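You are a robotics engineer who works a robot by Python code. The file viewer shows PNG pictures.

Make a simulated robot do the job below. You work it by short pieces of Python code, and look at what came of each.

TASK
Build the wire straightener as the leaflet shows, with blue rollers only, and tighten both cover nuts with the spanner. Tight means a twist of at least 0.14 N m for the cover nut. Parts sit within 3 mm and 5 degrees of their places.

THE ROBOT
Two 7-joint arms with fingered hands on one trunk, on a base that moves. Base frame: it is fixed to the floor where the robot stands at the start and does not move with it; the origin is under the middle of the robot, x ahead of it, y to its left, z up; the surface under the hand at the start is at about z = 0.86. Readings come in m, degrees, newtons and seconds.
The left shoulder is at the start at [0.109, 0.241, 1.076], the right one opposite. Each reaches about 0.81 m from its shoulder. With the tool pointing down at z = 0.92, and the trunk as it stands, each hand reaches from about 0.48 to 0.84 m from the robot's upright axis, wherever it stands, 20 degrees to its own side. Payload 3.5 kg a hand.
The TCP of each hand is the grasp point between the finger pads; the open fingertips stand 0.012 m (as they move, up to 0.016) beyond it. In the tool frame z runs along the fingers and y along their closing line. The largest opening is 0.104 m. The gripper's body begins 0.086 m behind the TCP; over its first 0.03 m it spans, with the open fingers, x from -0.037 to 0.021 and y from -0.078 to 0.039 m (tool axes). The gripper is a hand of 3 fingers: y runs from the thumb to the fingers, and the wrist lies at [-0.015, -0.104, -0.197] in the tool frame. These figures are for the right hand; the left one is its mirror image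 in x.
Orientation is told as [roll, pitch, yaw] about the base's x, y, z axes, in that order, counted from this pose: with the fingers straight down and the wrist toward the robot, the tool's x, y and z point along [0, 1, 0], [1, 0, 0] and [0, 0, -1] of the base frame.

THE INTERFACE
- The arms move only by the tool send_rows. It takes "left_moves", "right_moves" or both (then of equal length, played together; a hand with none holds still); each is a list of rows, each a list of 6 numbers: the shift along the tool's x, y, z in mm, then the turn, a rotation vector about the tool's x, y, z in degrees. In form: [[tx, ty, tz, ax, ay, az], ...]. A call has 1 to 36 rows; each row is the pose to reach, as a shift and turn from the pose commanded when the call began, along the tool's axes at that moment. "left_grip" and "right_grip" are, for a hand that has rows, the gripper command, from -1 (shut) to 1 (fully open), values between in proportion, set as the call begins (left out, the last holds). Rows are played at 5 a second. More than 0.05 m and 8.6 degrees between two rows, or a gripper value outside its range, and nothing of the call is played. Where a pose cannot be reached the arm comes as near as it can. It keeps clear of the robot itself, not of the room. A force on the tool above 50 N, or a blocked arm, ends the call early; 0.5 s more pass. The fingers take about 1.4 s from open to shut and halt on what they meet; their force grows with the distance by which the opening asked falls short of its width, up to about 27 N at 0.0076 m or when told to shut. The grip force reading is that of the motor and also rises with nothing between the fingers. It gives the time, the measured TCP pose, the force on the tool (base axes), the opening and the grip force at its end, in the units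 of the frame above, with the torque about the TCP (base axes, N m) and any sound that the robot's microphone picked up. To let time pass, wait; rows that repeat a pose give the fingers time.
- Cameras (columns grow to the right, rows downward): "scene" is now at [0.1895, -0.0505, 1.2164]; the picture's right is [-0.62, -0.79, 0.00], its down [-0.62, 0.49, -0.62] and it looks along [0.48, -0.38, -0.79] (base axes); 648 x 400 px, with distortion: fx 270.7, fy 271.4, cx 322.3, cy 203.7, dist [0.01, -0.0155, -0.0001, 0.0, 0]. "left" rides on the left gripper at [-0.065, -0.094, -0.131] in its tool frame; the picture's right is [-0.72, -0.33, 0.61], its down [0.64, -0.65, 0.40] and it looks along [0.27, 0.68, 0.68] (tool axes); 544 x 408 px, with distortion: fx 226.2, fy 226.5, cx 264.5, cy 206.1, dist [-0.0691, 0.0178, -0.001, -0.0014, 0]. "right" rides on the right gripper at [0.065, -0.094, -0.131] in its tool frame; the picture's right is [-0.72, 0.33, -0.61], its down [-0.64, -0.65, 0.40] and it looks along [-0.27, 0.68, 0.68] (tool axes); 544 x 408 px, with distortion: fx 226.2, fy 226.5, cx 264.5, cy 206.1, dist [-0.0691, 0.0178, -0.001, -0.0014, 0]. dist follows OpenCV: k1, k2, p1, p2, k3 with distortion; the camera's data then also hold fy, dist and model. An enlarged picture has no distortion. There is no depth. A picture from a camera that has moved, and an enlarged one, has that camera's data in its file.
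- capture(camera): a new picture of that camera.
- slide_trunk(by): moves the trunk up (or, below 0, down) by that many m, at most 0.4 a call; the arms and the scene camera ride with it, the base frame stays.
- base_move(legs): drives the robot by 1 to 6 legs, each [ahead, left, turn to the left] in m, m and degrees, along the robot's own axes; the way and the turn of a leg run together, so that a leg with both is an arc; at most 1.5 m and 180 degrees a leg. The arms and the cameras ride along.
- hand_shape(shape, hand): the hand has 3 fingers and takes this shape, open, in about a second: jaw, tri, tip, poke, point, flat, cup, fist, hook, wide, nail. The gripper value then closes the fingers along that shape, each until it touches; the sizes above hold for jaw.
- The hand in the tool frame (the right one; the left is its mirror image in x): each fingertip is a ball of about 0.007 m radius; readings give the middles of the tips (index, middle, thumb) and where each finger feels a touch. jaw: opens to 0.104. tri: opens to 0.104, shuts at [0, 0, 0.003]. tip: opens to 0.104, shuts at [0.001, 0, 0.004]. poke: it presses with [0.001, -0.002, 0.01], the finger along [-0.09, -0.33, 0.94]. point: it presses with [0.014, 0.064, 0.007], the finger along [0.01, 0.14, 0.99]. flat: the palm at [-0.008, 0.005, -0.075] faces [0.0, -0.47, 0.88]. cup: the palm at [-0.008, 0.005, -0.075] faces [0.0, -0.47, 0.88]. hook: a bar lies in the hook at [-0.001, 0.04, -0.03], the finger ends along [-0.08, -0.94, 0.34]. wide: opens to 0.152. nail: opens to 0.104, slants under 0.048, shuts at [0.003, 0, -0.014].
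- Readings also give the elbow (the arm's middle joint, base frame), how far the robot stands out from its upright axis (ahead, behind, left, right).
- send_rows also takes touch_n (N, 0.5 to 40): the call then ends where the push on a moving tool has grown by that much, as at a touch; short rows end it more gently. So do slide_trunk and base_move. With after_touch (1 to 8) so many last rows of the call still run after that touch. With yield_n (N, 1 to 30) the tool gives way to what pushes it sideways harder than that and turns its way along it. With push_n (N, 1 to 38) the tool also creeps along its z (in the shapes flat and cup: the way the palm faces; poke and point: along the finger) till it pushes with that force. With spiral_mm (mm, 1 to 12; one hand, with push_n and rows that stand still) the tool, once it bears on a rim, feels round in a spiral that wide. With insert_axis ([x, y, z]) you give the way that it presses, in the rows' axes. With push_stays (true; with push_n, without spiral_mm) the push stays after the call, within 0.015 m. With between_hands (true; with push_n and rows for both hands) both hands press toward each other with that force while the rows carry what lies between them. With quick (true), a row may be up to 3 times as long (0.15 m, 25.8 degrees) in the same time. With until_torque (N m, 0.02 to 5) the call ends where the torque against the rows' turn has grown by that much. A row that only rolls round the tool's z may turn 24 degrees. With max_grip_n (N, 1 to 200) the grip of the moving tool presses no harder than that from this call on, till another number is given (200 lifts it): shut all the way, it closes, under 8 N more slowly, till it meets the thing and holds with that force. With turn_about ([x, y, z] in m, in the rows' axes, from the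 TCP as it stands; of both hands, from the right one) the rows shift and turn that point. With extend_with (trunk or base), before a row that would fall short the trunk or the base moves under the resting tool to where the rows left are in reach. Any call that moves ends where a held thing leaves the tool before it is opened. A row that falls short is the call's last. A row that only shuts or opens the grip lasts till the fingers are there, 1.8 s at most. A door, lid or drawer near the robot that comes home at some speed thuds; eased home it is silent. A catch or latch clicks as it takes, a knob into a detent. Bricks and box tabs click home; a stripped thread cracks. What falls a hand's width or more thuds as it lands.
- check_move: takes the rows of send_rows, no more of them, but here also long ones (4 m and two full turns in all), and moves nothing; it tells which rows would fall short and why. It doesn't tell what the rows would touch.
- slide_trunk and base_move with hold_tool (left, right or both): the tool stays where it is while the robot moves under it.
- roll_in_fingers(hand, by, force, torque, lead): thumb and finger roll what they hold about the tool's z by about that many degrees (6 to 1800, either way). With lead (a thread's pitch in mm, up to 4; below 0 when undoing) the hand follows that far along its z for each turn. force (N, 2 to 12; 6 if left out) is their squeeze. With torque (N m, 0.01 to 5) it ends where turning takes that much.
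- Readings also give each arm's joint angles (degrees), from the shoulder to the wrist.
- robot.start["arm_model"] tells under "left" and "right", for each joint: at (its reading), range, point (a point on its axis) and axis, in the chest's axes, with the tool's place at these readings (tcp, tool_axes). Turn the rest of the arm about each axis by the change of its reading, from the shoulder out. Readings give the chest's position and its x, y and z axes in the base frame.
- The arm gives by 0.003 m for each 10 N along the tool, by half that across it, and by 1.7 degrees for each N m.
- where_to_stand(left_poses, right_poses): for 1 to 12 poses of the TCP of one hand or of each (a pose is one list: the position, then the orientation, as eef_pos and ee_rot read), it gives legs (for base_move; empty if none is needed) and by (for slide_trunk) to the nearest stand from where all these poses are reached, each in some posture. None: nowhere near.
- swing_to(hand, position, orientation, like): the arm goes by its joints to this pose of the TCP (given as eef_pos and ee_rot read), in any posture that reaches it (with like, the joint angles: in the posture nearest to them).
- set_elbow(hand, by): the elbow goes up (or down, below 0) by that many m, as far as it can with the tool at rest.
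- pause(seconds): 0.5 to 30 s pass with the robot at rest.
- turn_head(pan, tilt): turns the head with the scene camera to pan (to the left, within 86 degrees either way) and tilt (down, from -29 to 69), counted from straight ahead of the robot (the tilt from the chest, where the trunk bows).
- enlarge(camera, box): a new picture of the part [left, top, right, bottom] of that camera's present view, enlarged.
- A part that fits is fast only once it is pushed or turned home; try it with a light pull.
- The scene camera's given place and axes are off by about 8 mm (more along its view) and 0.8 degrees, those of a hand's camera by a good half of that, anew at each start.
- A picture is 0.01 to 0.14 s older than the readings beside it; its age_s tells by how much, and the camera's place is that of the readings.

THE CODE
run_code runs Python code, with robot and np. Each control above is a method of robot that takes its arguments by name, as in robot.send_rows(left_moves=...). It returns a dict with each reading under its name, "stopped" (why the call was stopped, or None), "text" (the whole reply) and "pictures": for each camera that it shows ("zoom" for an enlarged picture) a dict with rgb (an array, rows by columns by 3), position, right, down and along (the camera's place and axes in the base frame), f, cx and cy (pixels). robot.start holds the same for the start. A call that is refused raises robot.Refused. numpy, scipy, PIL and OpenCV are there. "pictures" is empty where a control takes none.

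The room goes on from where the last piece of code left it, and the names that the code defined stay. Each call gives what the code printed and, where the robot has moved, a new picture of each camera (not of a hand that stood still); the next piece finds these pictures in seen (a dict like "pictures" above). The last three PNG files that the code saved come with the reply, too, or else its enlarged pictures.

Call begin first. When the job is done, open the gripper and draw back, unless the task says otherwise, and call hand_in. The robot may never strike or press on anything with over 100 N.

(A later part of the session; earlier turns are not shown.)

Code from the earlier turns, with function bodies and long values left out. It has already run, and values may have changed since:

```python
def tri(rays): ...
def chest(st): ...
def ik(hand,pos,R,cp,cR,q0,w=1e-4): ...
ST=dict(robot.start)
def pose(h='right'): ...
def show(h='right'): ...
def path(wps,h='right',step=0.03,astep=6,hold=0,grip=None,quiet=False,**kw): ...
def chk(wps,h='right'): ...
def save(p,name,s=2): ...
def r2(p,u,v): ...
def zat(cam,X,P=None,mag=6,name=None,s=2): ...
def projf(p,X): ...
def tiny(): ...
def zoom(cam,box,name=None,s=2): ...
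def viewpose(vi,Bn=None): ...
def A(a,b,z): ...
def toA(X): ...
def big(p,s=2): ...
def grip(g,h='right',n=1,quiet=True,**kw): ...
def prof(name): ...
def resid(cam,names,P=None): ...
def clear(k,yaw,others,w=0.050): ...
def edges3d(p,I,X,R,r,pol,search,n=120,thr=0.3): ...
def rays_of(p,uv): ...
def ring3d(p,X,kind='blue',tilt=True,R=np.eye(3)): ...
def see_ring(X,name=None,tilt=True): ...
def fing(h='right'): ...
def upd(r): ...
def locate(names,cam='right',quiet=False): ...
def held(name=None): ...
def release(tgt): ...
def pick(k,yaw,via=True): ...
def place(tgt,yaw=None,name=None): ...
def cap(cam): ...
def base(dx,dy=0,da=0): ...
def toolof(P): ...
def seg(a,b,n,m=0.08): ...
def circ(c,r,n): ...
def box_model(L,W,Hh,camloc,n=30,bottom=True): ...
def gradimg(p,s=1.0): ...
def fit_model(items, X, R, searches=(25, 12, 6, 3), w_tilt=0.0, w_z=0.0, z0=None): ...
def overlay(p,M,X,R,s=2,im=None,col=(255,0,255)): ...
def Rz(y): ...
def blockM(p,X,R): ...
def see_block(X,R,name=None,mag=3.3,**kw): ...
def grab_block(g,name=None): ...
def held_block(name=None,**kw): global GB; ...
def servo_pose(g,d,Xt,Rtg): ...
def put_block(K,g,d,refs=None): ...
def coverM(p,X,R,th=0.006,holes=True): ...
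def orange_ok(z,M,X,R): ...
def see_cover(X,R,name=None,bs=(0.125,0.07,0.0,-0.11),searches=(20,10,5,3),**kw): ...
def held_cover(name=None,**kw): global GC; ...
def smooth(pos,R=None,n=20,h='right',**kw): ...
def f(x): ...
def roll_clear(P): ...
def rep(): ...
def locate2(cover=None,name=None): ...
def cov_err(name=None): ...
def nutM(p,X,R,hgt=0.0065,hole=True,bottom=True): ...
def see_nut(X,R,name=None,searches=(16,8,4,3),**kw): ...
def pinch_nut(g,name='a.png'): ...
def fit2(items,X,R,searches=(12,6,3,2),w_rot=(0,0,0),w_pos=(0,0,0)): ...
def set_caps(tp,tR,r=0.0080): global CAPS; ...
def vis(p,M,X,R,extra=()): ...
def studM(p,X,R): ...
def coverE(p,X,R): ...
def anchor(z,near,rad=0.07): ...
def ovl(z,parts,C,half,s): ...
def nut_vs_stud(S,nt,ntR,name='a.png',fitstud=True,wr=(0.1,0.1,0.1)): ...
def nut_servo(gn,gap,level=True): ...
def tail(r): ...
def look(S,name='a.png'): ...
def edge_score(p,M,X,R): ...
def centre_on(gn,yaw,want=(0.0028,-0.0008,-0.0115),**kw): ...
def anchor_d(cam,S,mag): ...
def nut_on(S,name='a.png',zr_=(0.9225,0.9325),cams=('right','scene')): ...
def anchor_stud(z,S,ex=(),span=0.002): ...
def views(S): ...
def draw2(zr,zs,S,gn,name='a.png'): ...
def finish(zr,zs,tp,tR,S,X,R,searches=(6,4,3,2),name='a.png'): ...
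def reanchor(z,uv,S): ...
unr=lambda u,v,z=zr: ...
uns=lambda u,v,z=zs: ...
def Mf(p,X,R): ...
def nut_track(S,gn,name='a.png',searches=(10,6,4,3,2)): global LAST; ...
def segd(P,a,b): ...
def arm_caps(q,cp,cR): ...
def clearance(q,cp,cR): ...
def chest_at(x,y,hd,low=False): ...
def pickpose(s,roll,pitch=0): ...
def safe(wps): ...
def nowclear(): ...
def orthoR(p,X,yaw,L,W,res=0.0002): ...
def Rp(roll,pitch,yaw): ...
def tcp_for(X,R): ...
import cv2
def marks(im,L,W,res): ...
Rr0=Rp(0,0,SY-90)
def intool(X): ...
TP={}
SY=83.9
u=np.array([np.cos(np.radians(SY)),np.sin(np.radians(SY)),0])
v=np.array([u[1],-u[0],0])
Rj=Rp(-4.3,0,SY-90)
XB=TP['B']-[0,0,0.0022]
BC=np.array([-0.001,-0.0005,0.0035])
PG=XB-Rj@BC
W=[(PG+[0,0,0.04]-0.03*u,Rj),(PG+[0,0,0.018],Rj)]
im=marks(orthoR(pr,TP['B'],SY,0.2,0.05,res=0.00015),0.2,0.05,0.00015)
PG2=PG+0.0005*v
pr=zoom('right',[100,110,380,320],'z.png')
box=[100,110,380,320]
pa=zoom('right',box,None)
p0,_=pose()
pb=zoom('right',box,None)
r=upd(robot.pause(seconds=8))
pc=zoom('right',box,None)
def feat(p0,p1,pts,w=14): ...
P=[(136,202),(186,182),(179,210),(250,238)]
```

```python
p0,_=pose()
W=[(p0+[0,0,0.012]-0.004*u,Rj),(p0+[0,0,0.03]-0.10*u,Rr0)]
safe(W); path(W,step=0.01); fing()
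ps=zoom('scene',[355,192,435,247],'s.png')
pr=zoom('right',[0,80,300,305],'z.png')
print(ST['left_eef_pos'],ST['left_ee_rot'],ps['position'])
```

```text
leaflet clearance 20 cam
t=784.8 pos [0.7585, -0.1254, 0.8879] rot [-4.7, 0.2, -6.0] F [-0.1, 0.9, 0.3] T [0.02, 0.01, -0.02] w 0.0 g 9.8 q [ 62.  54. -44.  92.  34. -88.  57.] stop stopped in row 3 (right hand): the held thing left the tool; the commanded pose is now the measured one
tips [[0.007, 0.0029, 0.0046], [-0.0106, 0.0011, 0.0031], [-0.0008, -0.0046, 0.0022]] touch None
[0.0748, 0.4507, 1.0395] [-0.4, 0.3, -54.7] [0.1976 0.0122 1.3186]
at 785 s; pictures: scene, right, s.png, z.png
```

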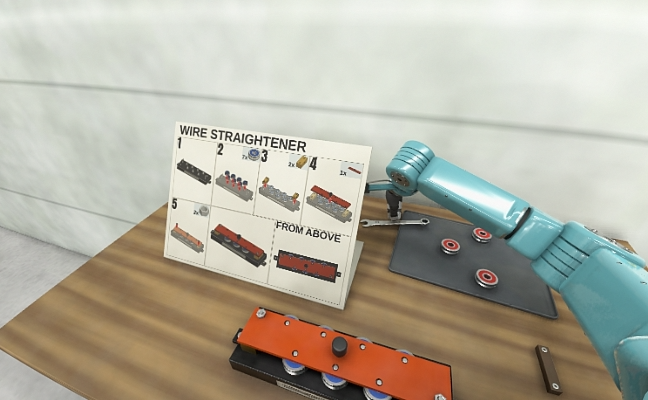

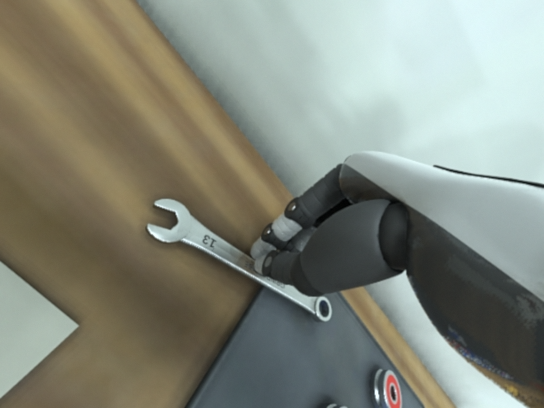

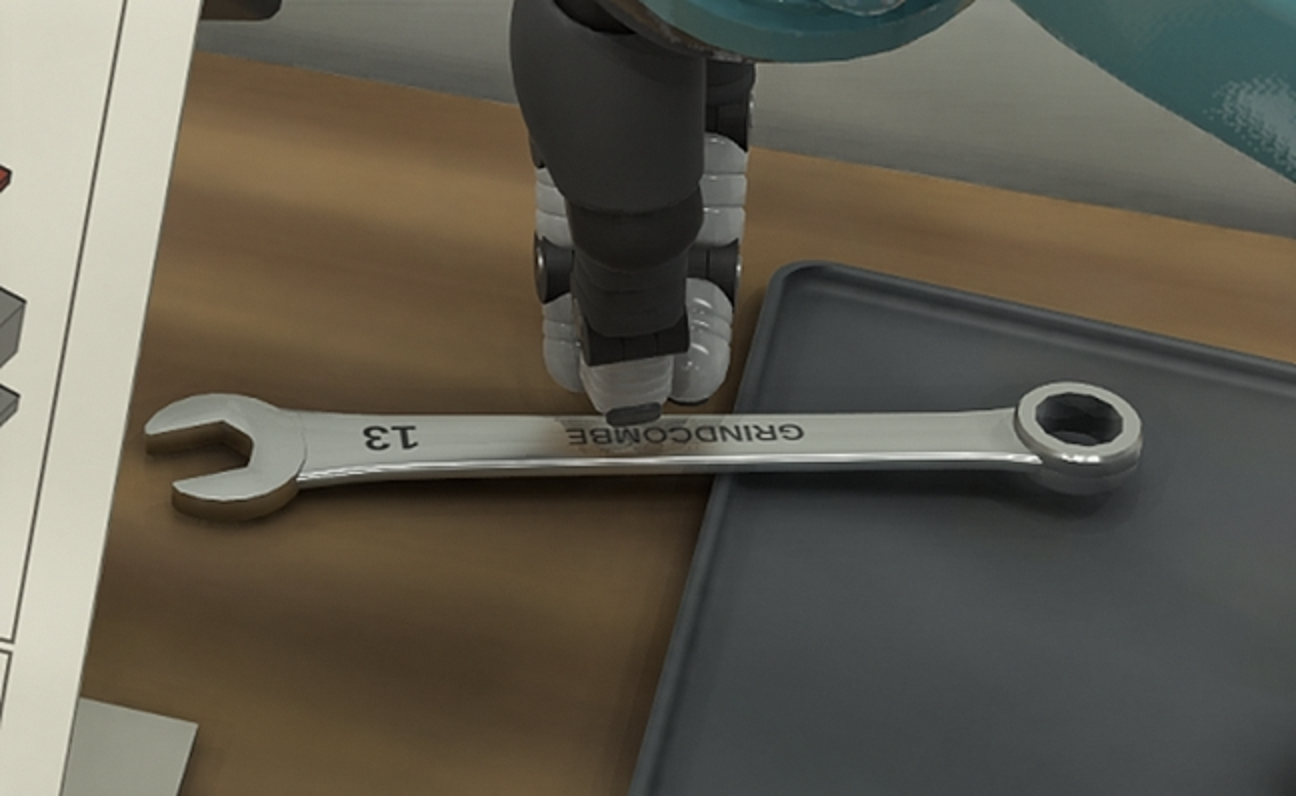

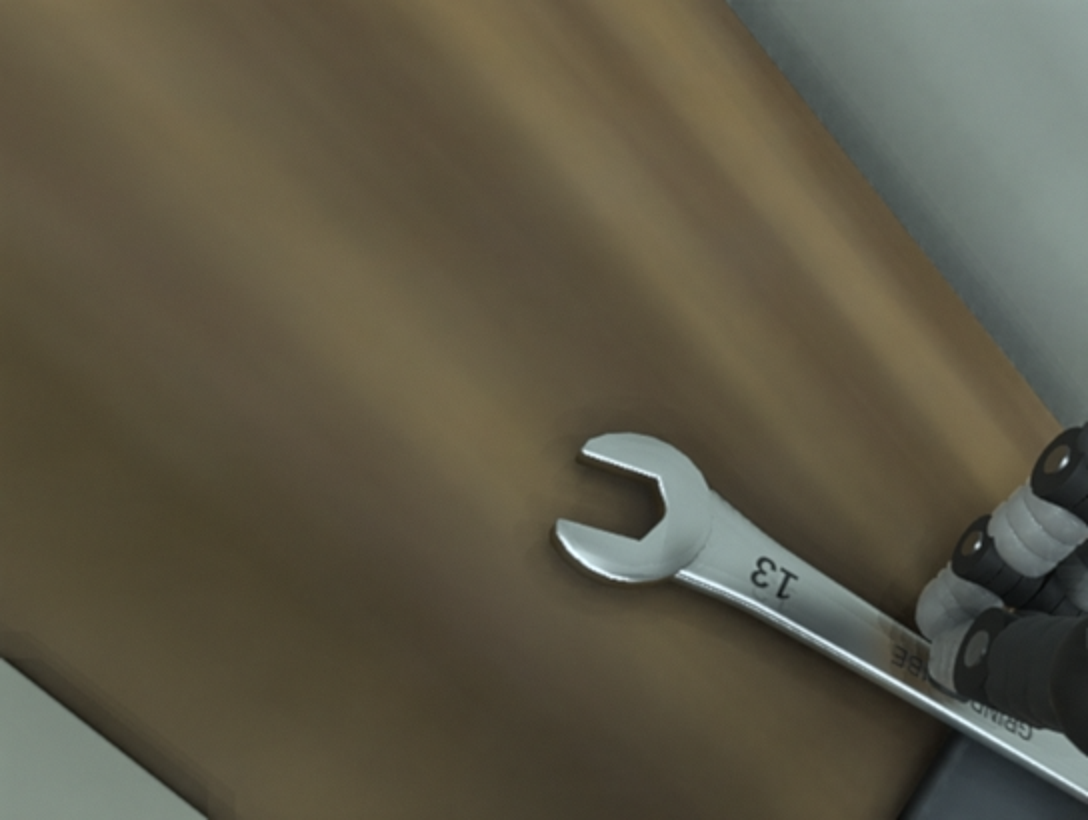

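```python
p0,_=pose()
cpos=ps['position']
X=A(230,-260,1.04); d=cpos-X; d/=np.linalg.norm(d)
yaw=np.degrees(np.arctan2(d[1],d[0]))-90; roll=np.degrees(np.arcsin(d[2])); print(X,yaw,roll)
Rv=Rp(roll,0,yaw)
W=[(p0+[0,0,0.01]-0.01*u,Rj),(p0+[0,0,0.03]-0.10*u,Rr0),(A(330,-200,0.99),Rp(0,0,10)),(X,Rv)]
chk(W); safe(W)
```

```text
[ 0.5544 -0.3018  1.04  ] 48.64740204439917 30.381366911362626
every row is in reach
right fingertips at the last pose, as now bent (base frame): [[0.549, -0.293, 1.04], [0.56, -0.305, 1.031], [0.55, -0.303, 1.037]]
leaflet clearance 20 cam
at 785 s; pictures: scene
```

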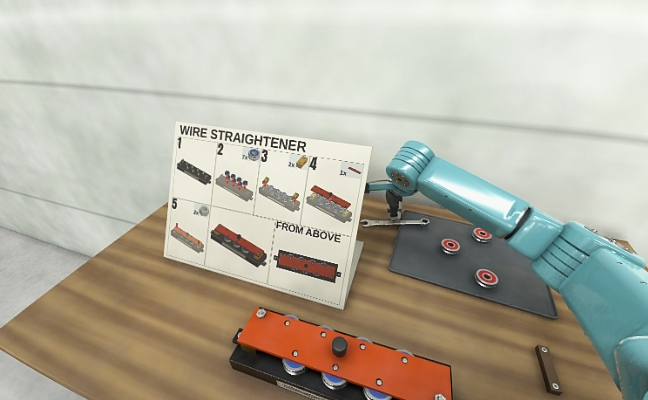

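```python
grip(-0.8,n=2)
path(W,step=0.02)
def sideview(name=None):
    p,R=pose(); P=zat('scene',p+R@[0,0,-0.01],mag=6)
    res=0.0001; gy=(np.arange(900)+.5)*res-0.045; gz=(np.arange(600)+.5)*res-0.045
    Y,Z=np.meshgrid(gy,gz); Pw=p+0.003*R[:,0]+Y[...,None]*R[:,1]+Z[...,None]*R[:,2]
    uv=projf(P,Pw.reshape(-1,3)).reshape(*Y.shape,2).astype(np.float32)
    im=cv2.remap(P['rgb'],uv[...,0],uv[...,1],cv2.INTER_CUBIC)
    im=np.clip(255*(im/255.)**0.7,0,255).astype(np.uint8).copy()
    for t in ST['right_fingertips']:
        cv2.circle(im,(int((t[1]+0.045)/res),int((t[2]+0.045)/res)),70,(255,255,0),1)
    return im
fing(); a=sideview()
upd(robot.hand_shape(shape='nail',hand='right')); grip(-0.82,n=8); fing(); b=sideview()
save(np.vstack([a,b]),'z.png',1)
```

```text
t=790.8 pos [0.5521, -0.301, 1.0394] rot [30.3, 0.1, 48.8] F [0.2, -0.5, 0.6] T [-0.01, -0.01, 0.0] w 0.0101 g 0.1 q [ 75. 114. -64.  96. 144. -75. -30.] stop None
tips [[0.0063, 0.0126, 0.004], [-0.011, 0.0125, 0.0047], [-0.0002, -0.0126, 0.0035]] touch None
tips [[0.0025, 0.0122, -0.0135], [-0.01, -0.0044, -0.0472], [0.0025, -0.0126, -0.0152]] touch None
at 795 s; pictures: scene, right, z.png
```

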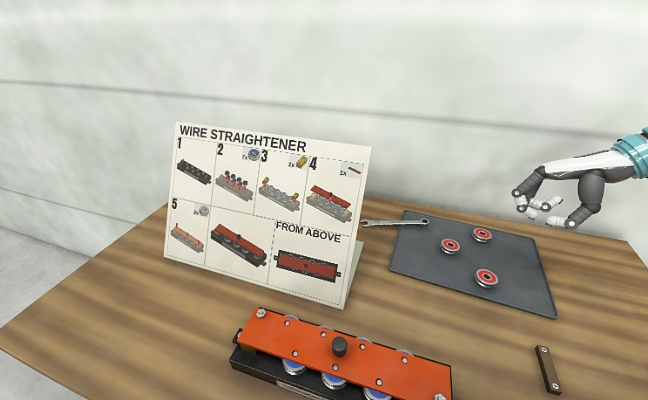

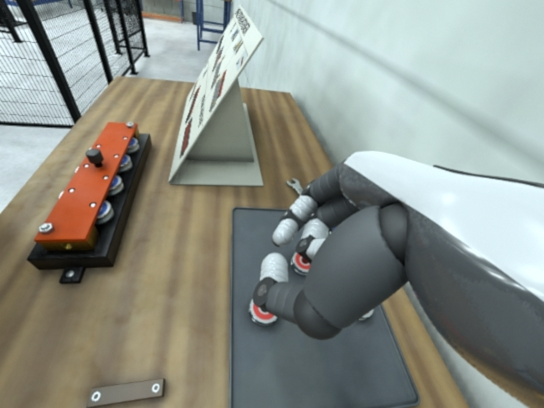

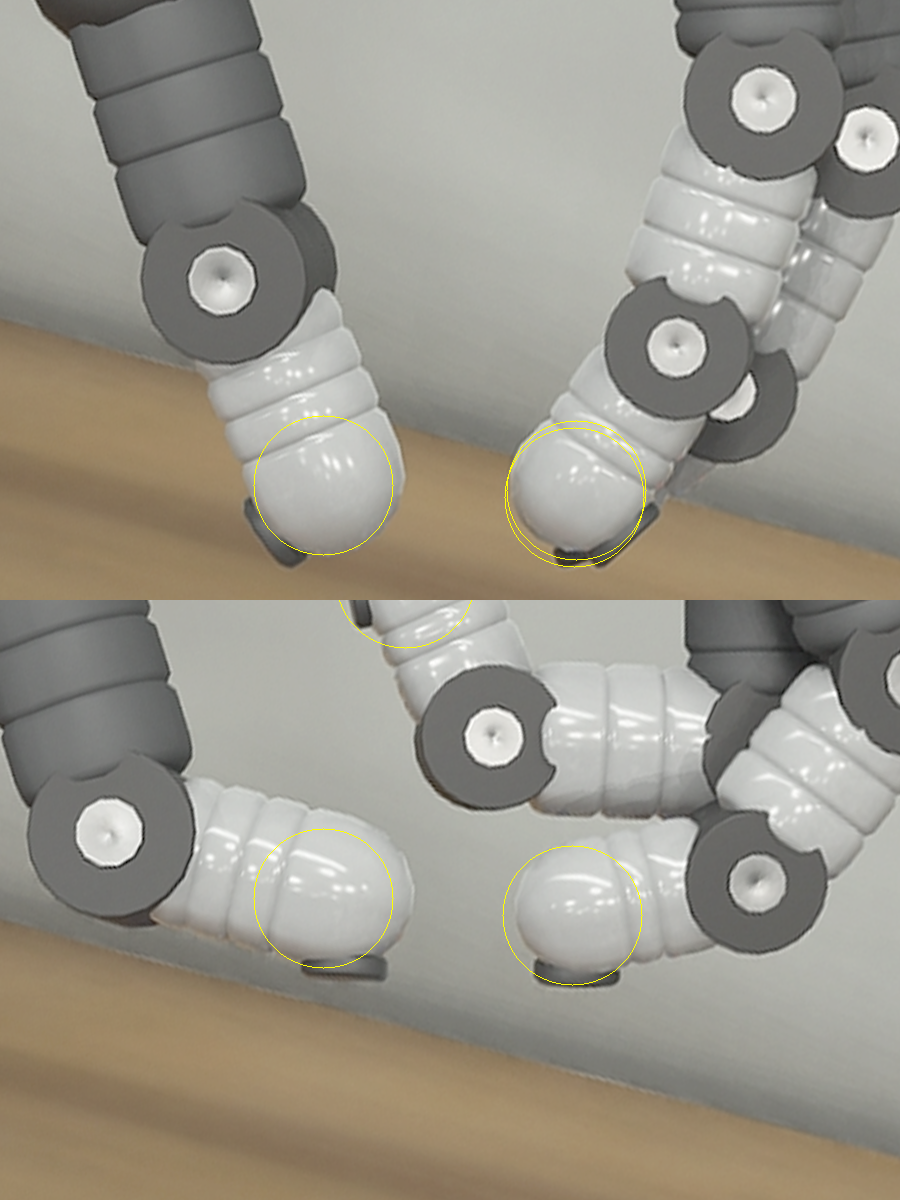

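```python
grip(-0.5,n=3)
W=[(A(330,-200,0.99),Rp(0,0,10)),(np.array([0.7473,-0.2231,0.905]),Rr0)]
chk(W); safe(W); path(W,step=0.02); fing()
ps=zoom('scene',[355,192,435,247],'s.png')
pr=zoom('right',[0,80,300,305],'z.png')
```

```text
every row is in reach
right fingertips at the last pose, as now bent (base frame): [[0.769, -0.223, 0.92], [0.744, -0.231, 0.953], [0.728, -0.218, 0.921]]
leaflet clearance 85 cam
t=800.3 pos [0.7494, -0.2215, 0.9056] rot [0.2, -0.2, -6.6] F [0.0, 0.7, 0.0] T [-0.01, 0.0, 0.0] w 0.0258 g 0.1 q [ 44.  71. -27.  98.  46. -77.  54.] stop None
tips [[0.0021, 0.0199, -0.0135], [-0.01, -0.0044, -0.0472], [0.0019, -0.0211, -0.0147]] touch None
at 800 s; pictures: scene, right, s.png, z.png
```

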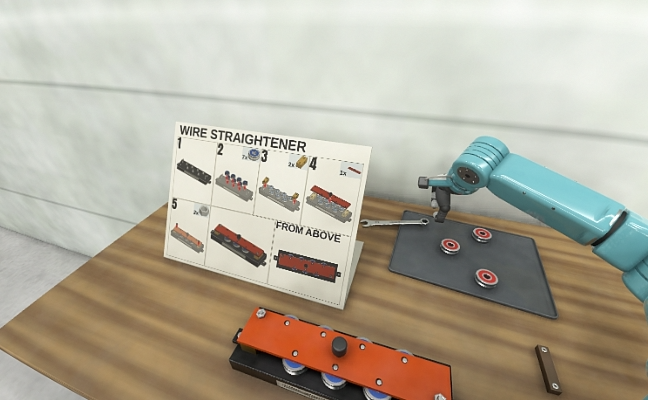

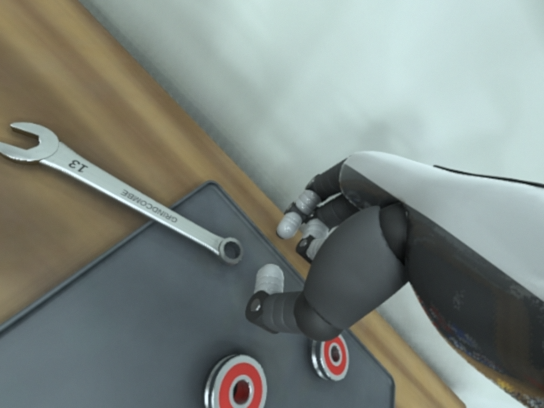

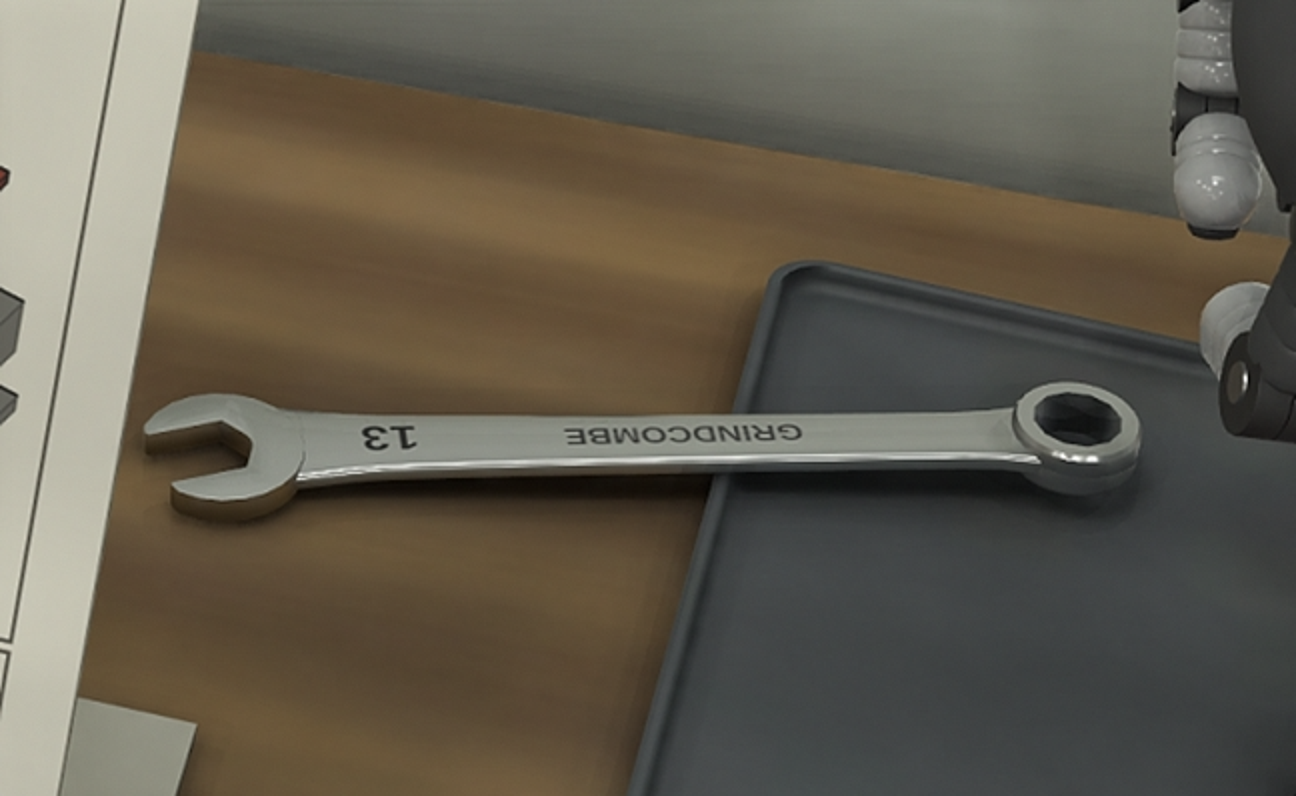

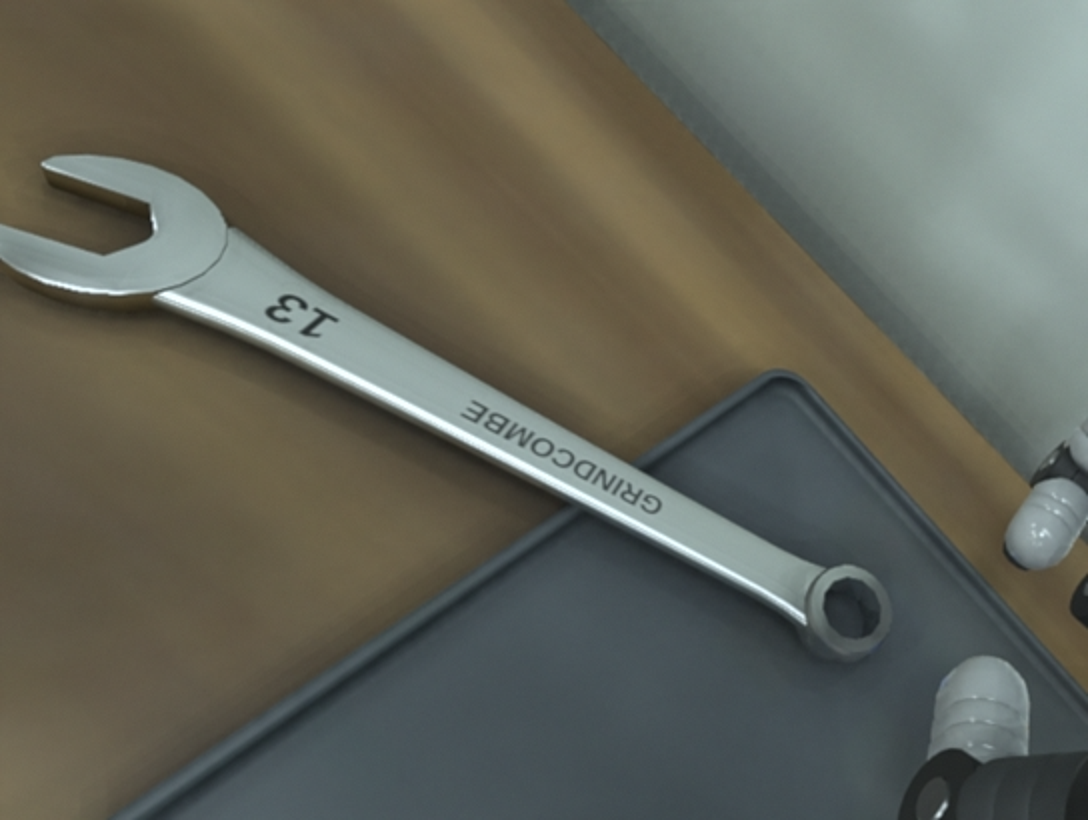

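```python
pts={'ring':((1078,418),(851,607)),'jawL':((245,466),(104,254)),'jawR':((218,421),(150,204)),'E':((577,437),(477,413)),'B':((601,437),(498,425)),'G':((791,433),(650,504)),'3':((375,438),(286,309))}
TP={}
for k,(a,b) in pts.items():
    X,e=tri([r2(ps,*a),r2(pr,*b)]); TP[k]=X; print(k,np.round(X,4),np.round(toA(X)[:2],1),np.round(e[0]*1e3,1))
d=TP['3']-TP['G']; print('heading',np.degrees(np.arctan2(d[1],d[0])),'slope',np.degrees(np.arctan2(d[2],np.hypot(*d[:2]))))
d=TP['3']-TP['ring']; SY=np.degrees(np.arctan2(d[1],d[0])); print('heading',SY)
u=np.array([np.cos(np.radians(SY)),np.sin(np.radians(SY)),0]); v=np.array([u[1],-u[0],0])
cp,cR=chest(ST); q0=np.array(ST['right_joint angles'])
for roll in (-4.3,-2,0):
    Rk=Rp(roll,0,SY-90)
    P=TP['E']-[0,0,0.0022]-Rk@[0.0022,-0.0007,-0.011]
    print(roll,np.round(P,4),[ (round(clearance(ik('right',P+[0,0,dz],Rk,cp,cR,q0)[0],cp,cR)[0]*1e3)) for dz in (0,0.01,0.02,0.03)])
tiny()
```

```text
ring [ 0.754  -0.2031  0.8796] [ 401.3 -117.8] 0.8
jawL [ 0.7443 -0.0587  0.8679] [358.5  20.5] 0.5
jawR [ 0.7573 -0.0547  0.8672] [370.2  27.3] 0.2
E [ 0.7518 -0.1173  0.8721] [379.4 -34.8] 0.5
B [ 0.7518 -0.1215  0.8723] [380.4 -38.9] 0.4
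G [ 0.7525 -0.154   0.8748] [388.6 -70.4] 0.8
3 [ 0.7515 -0.082   0.8698] [370.9  -0.6] 0.4
heading 90.79184860144075 slope -3.980423682093567
heading 91.17061296557293
-4.3 [ 0.7526 -0.1203  0.8591] [27, 22, 16, 11]
-2 [ 0.7526 -0.1199  0.859 ] [27, 22, 17, 12]
0 [ 0.7525 -0.1195  0.8589] [28, 23, 18, 13]
at 800 s; pictures: t.png
```

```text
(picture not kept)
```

```python
Rk=Rp(-4,0,SY-90)
PK=TP['E']-[0,0,0.0022]-Rk@[0.0022,-0.0007,-0.011]; PK[2]=0.8578
W=[(PK+[0,0,0.03]-0.05*u,Rk),(PK+[0,0,0.016],Rk)]
safe(W); path(W,step=0.012,touch_n=4)
pr=zoom('right',[100,110,380,320],None)
im1=marks(orthoR(pr,TP['E'],SY,0.2,0.05,res=0.00015),0.2,0.05,0.00015)
path([(PK,Rk)],step=0.004,touch_n=3,hold=2); fing()
pr=zoom('right',[100,110,380,320],'z.png')
im2=marks(orthoR(pr,TP['E'],SY,0.2,0.05,res=0.00015),0.2,0.05,0.00015); save(np.vstack([im1,im2]),'o.png',1)
print(np.round(intool(TP['E'])*1e3,1))
r=upd(robot.pause(seconds=1.5)); print(r['right_mean force'])
```

```text
leaflet clearance 19 cam
t=804.9 pos [0.7524, -0.1219, 0.875] rot [-4.2, 0.2, 1.1] F [0.4, 0.2, 1.1] T [-0.03, -0.02, 0.01] w 0.0258 g 0.1 q [ 56.  54. -38.  94.  34. -83.  50.] stop None
t=806.5 pos [0.7509, -0.1216, 0.8574] rot [-4.1, -0.3, 1.3] F [-0.2, -0.5, -0.6] T [0.0, 0.02, -0.03] w 0.0258 g 0.0 q [ 53.  54. -38.  93.  33. -81.  52.] stop None
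tips [[0.0021, 0.0199, -0.0135], [-0.01, -0.0044, -0.0472], [0.0019, -0.0211, -0.0147]] touch None
[  3.2   1.1 -14.9]
[-0.21, 0.08, 0.3]
at 808 s; pictures: scene, right, z.png, o.png
```

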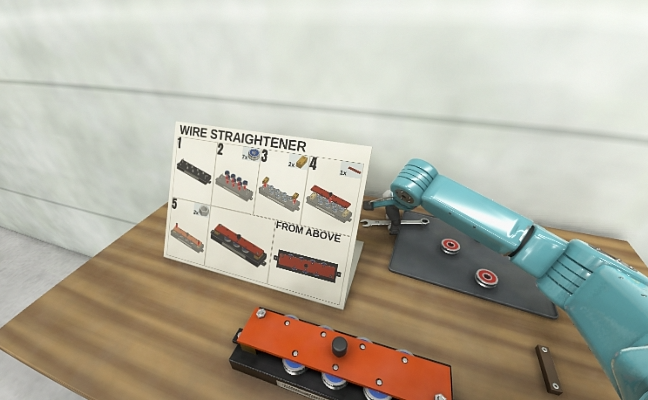

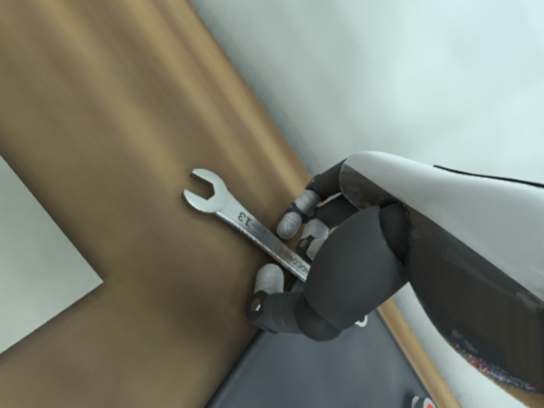

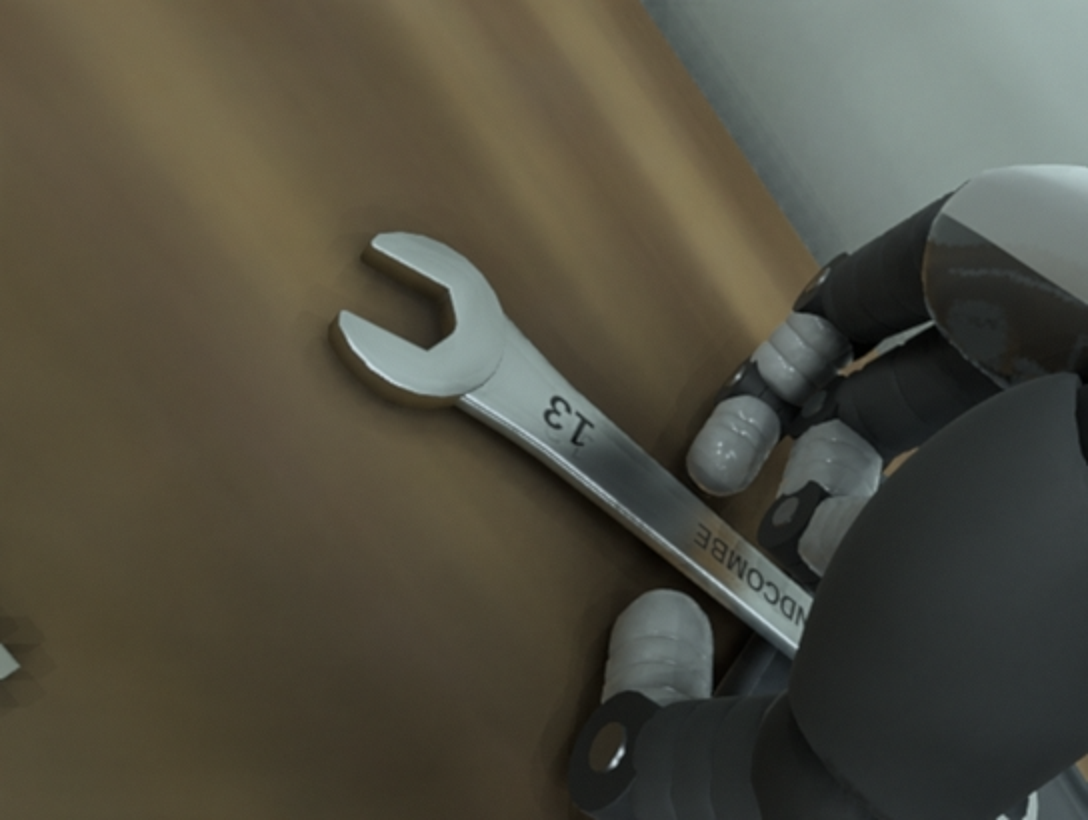

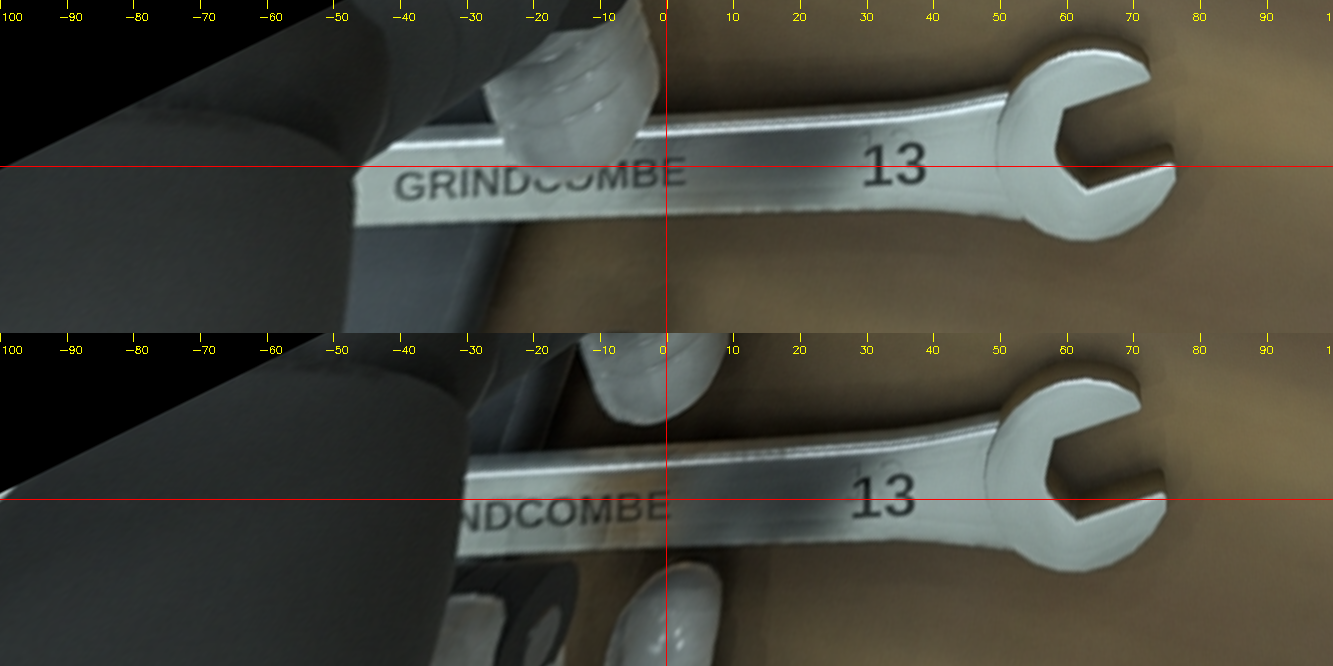

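```python
p0,_=pose()
path([(p0+0.0023*v+[0,0,0.0013],Rk)],step=0.004,hold=2)
grip(-1,n=9,max_grip_n=6); show(); fing()
for i in range(3):
    r=upd(robot.pause(seconds=0.5)); fing(); print(r['right_mean force'],r['right_width'])
pa=zoom('right',[100,110,380,320],'z.png')
```

```text
t=808.8 pos [0.7541, -0.1197, 0.859] rot [-3.5, 0.3, 1.2] F [-0.1, -0.1, 0.6] T [-0.02, -0.03, 0.01] w 0.0258 g 0.0 q [ 54.  54. -38.  92.  34. -81.  51.] stop None
t=811.4 pos [0.7539, -0.1199, 0.8595] rot [-3.5, 0.3, 1.2] F [-0.2, 0.0, 1.2] T [0.05, -0.01, 0.0] w 0.0082 g 5.1 q [ 54.  54. -38.  92.  34. -81.  51.] stop None
tips [[0.0043, 0.0112, -0.0141], [-0.0092, -0.003, -0.0549], [0.0035, -0.012, -0.0151]] touch [[0.0031, 0.0048, -0.011], None, [0.0027, -0.0082, -0.0102]]
tips [[0.0043, 0.0112, -0.0141], [-0.0092, -0.003, -0.0549], [0.0035, -0.012, -0.0151]] touch [[0.0027, 0.0044, -0.0114], None, [0.0033, -0.0075, -0.0099]]
[-0.25, -0.04, 0.94] 0.0082
tips [[0.0043, 0.0112, -0.0141], [-0.0092, -0.003, -0.0549], [0.0035, -0.012, -0.0151]] touch [[0.003, 0.0053, -0.0113], None, [0.0033, -0.0084, -0.0107]]
[-0.01, -0.08, 1.63] 0.0082
tips [[0.0043, 0.0112, -0.0141], [-0.0092, -0.003, -0.0549], [0.0035, -0.012, -0.0151]] touch [[0.0026, 0.0051, -0.0113], None, [0.0034, -0.0078, -0.0091]]
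[-0.31, -0.77, 1.29] 0.0082
at 813 s; pictures: scene, right, z.png
```

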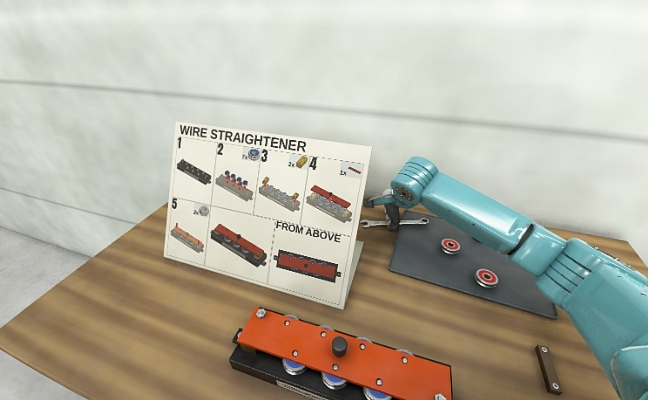

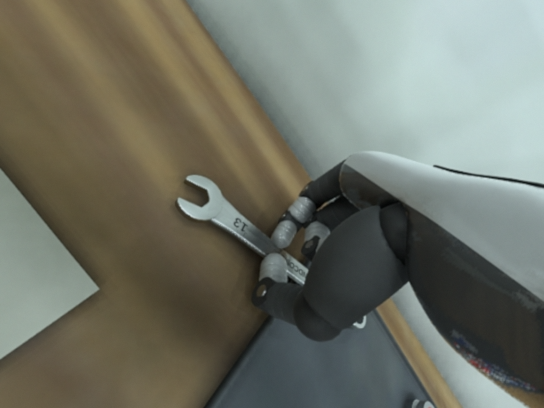

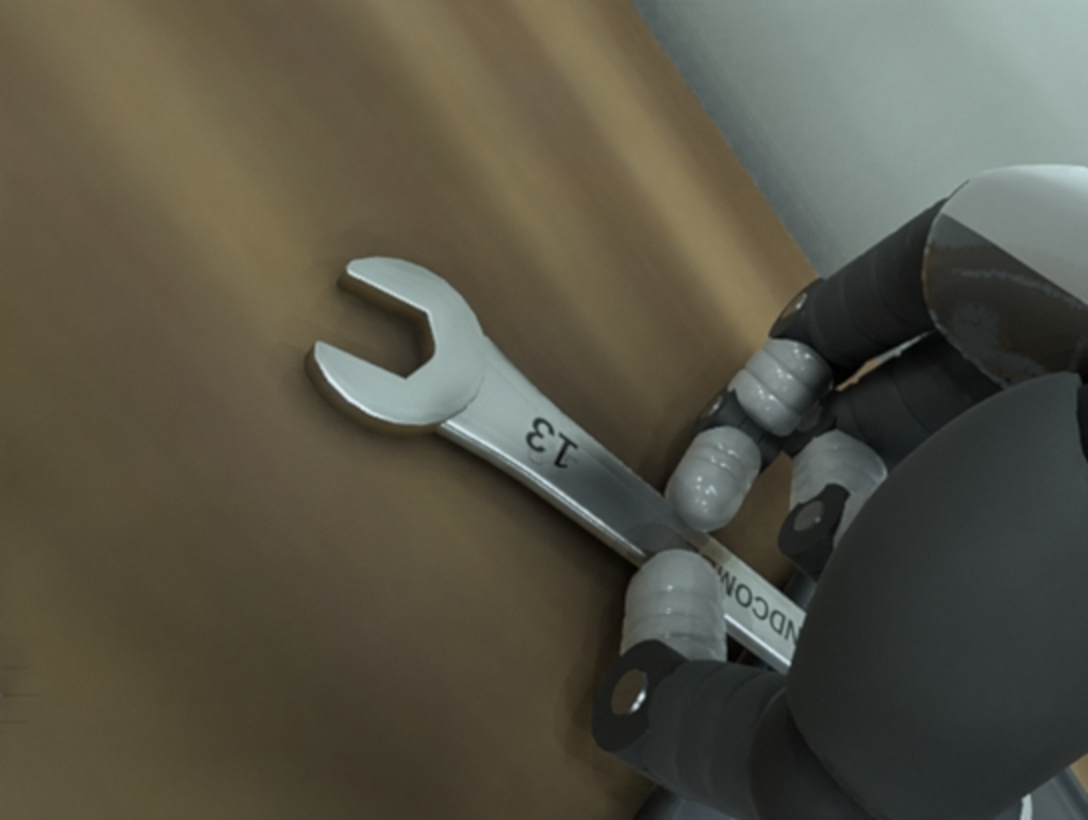

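```python
grip(-0.68,n=4)
p0,_=pose()
path([(p0-[0,0,0.0022],Rk)],step=0.004,hold=2,touch_n=3)
grip(-1,n=8,max_grip_n=6); show(); fing()
def tmean(n=4,dt=0.5):
    T=[];F=[];Q=[]
    for i in range(n):
        r=upd(robot.pause(seconds=dt)); t=r.get('right_touch')
        F.append(r['right_mean force']); Q.append(r['right_wrist_torque'])
        if t and t[0] is not None and t[2] is not None: T.append([t[0],t[2]])
    tp=np.array(r['right_fingertips'])*1e3
    print('t',r['time'],'w',r['right_width'],'g',r['right_gripper_force'],'tips',tp[0].round(1),tp[2].round(1),'touch',(np.mean(T,0)*1e3).round(1).tolist() if T else r.get('right_touch'),len(T),'F',np.mean(F,0).round(2),'T',np.mean(Q,0).round(3))
tmean()
pa=zoom('right',[100,110,380,320],'z.png')
```

```text
t=815.3 pos [0.7536, -0.1193, 0.8552] rot [-4.0, 0.2, 1.3] F [-0.1, 0.7, -0.3] T [0.02, -0.05, -0.01] w 0.0166 g 0.1 q [ 54.  53. -38.  92.  33. -81.  51.] stop None
t=817.5 pos [0.7536, -0.1193, 0.8555] rot [-4.0, 0.2, 1.3] F [0.4, 0.1, 1.3] T [0.0, -0.02, 0.01] w 0.0089 g 6.3 q [ 54.  53. -38.  92.  33. -81.  51.] stop None
tips [[0.0042, 0.0113, -0.0131], [-0.0091, -0.0023, -0.0587], [0.0034, -0.0135, -0.0148]] touch [[0.0039, 0.0063, -0.0136], None, [0.0033, -0.008, -0.0126]]
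t 819.6 w 0.0089 g 6.3 tips [  4.2  11.3 -13.1] [  3.4 -13.5 -14.8] touch [[3.8, 6.1, -13.3], [3.3, -8.4, -13.1]] 4 F [ 0.09 -0.11  0.66] T [ 0.002  0.008 -0.015]
at 820 s; pictures: scene, z.png
```

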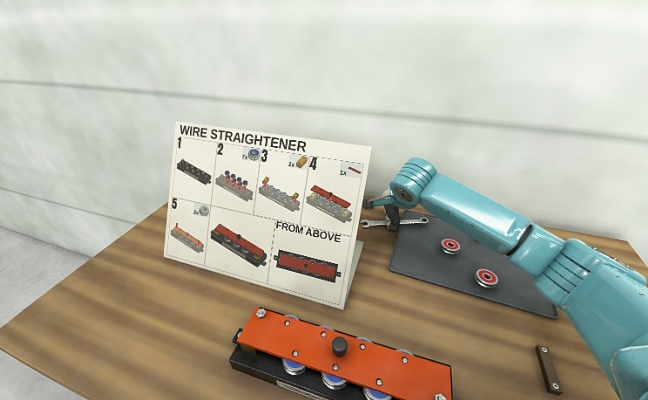

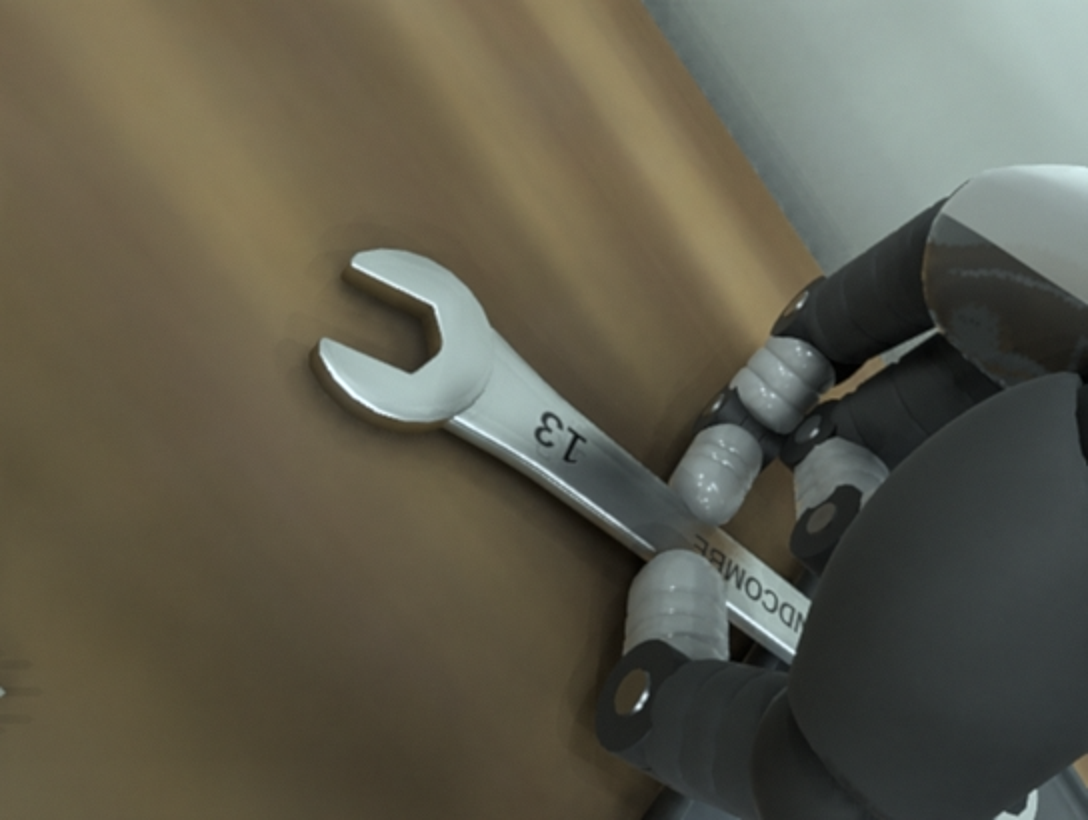

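```python
p0,_=pose()
path([(p0+[0,0,0.003],Rk)],step=0.0015)
box=[100,110,380,320]
pb=zoom('right',box,None)
tmean(2); tmean(2); tmean(3)
pc=zoom('right',box,None)
P=[(162,171),(217,152),(207,186),(280,219)]
def featp(p0,p1,P): print([(int(a),int(b),c) for a,b,c in feat(p0,p1,P)])
featp(pa,pb,P); featp(pa,pc,P)
save(np.hstack([x['rgb'][100:350,130:430] for x in (pa,pb,pc)]),'z.png',1.7)
```

```text
t=820.2 pos [0.7531, -0.1199, 0.8593] rot [-4.0, -0.3, 1.2] F [0.0, -0.4, 1.1] T [-0.01, -0.03, 0.03] w 0.0082 g 5.2 q [ 54.  54. -38.  92.  33. -81.  51.] stop None
t 821.2 w 0.0082 g 6.3 tips [  3.5  10.2 -14.4] [  2.9 -12.7 -15.6] touch [[4.0, 5.8, -11.8], [1.3, -8.0, -9.1]] 2 F [-0.26 -0.14  1.18] T [0.02 0.04 0.02]
t 822.2 w 0.0082 g 6.1 tips [  3.5  10.2 -14.4] [  2.9 -12.7 -15.6] touch [[3.9, 5.6, -12.1], [2.4, -8.1, -9.6]] 2 F [-0.52 -0.39  0.92] T [0.    0.015 0.01 ]
t 823.8 w 0.0082 g 6.0 tips [  3.5  10.2 -14.4] [  2.9 -12.7 -15.6] touch [[4.2, 5.8, -11.9], [1.8, -7.6, -9.3]] 3 F [-0.23 -0.13  1.31] T [ 0.     0.013 -0.007]
[(-6, 6, 0.93), (-2, 1, 0.95), (-5, 5, 0.96), (-2, 3, 0.68)]
[(-6, 6, 0.94), (-3, 0, 0.95), (-5, 4, 0.96), (-3, 2, 0.71)]
at 824 s; pictures: scene, right, z.png
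```

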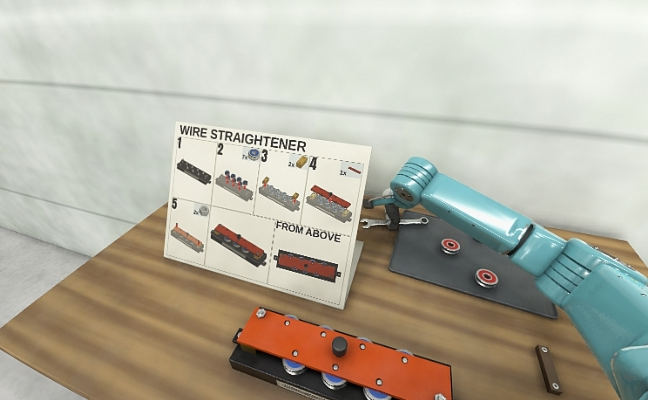

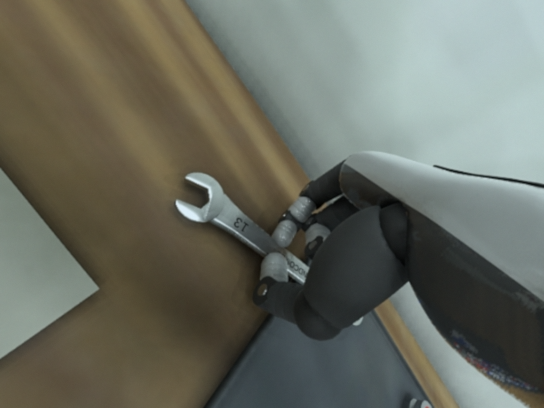

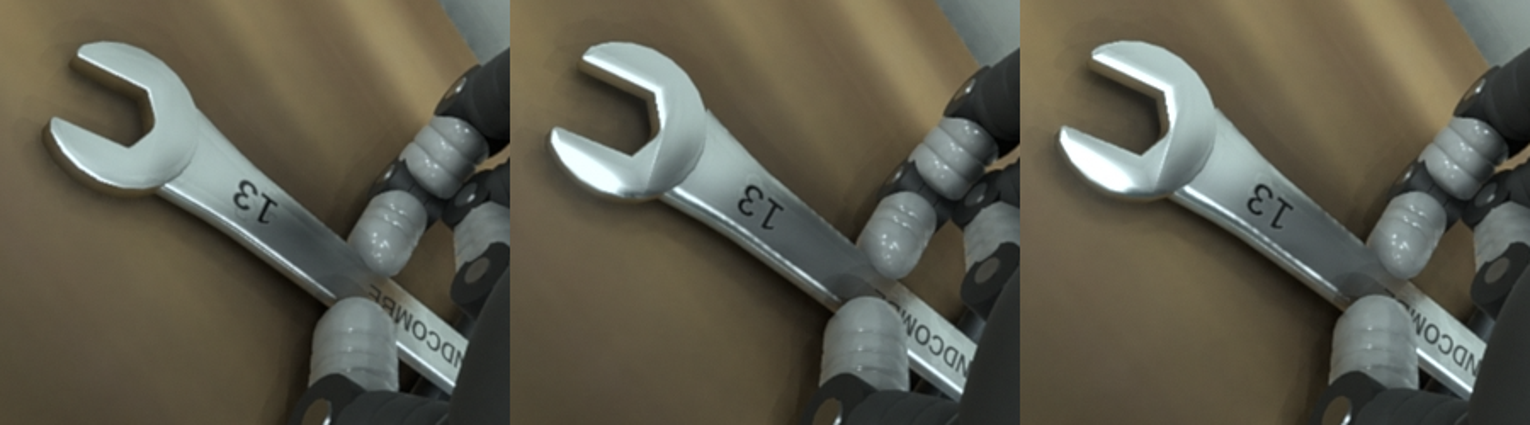

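```python
grip(-0.68,n=4)
Rk=Rp(-4,-2,SY-90)
p0,_=pose()
path([(np.array([p0[0],p0[1],0.8562]),Rk)],step=0.004,hold=2,touch_n=3)
grip(-1,n=8,max_grip_n=9)
def log():
    r=ST; t=r.get('right_touch'); tp=np.array(r['right_fingertips'])*1e3
    tt=[None if x is None else (round(x[1]*1e3,1),round(x[2]*1e3,1)) for x in (t[0],t[2])] if t else None
    print('t',r['time'],'z',r['right_eef_pos'][2],'w',r['right_width'],'g',r['right_gripper_force'],'cc',round(tp[0,1]-tp[2,1],1),'tipz',tp[0,2].round(1),tp[2,2].round(1),'touch',tt,'F',r.get('right_mean force'))
upd(robot.pause(seconds=1)); log()
pa=zoom('right',box,None); PP=[pa]
for i in range(5):
    upd(robot.send_rows(right_moves=[[0,0,-0.25,0,0,0],[0,0,-0.5,0,0,0]]+[[0,0,-0.5,0,0,0]]*5)); log()
    PP.append(zoom('right',box,None))
save(np.vstack([np.hstack([x['rgb'][100:350,130:430] for x in PP[:3]]),np.hstack([x['rgb'][100:350,130:430] for x in PP[3:6]])]),'z.png',1.5)
```

```text
t=826.3 pos [0.7536, -0.1192, 0.8556] rot [-4.4, -1.8, 1.1] F [0.6, 0.3, 0.1] T [-0.01, 0.0, -0.02] w 0.0166 g 0.0 q [ 53.  54. -38.  94.  31. -80.  52.] stop None
t 829.5 z 0.8581 w 0.008 g 4.9 cc 25.0 tipz -14.8 -14.6 touch [(5.5, -11.7), (-7.1, -11.0)] F [0.08, 0.39, 2.61]
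t 831.0 z 0.8581 w 0.008 g 5.2 cc 25.0 tipz -14.8 -14.6 touch [(6.1, -12.1), (-8.2, -11.7)] F [0.36, 0.36, 2.72]
t 832.5 z 0.8587 w 0.0079 g 5.6 cc 25.0 tipz -14.8 -14.6 touch [(5.5, -11.0), (-8.0, -11.8)] F [0.29, 0.35, 1.57]
t 834.0 z 0.8577 w 0.0078 g 5.7 cc 24.9 tipz -12.9 -14.6 touch [(6.0, -10.6), (-8.1, -11.2)] F [-0.63, -0.01, 0.93]
t 835.5 z 0.858 w 0.0081 g 5.3 cc 24.9 tipz -12.9 -14.6 touch [(5.7, -9.4), (-8.8, -10.8)] F [-0.17, -0.13, 0.85]
t 837.0 z 0.8581 w 0.0081 g 5.0 cc 24.9 tipz -12.9 -14.6 touch [(6.0, -9.7), (-7.6, -9.9)] F [-0.02, 0.07, 0.31]
at 837 s; pictures: scene, z.png
```

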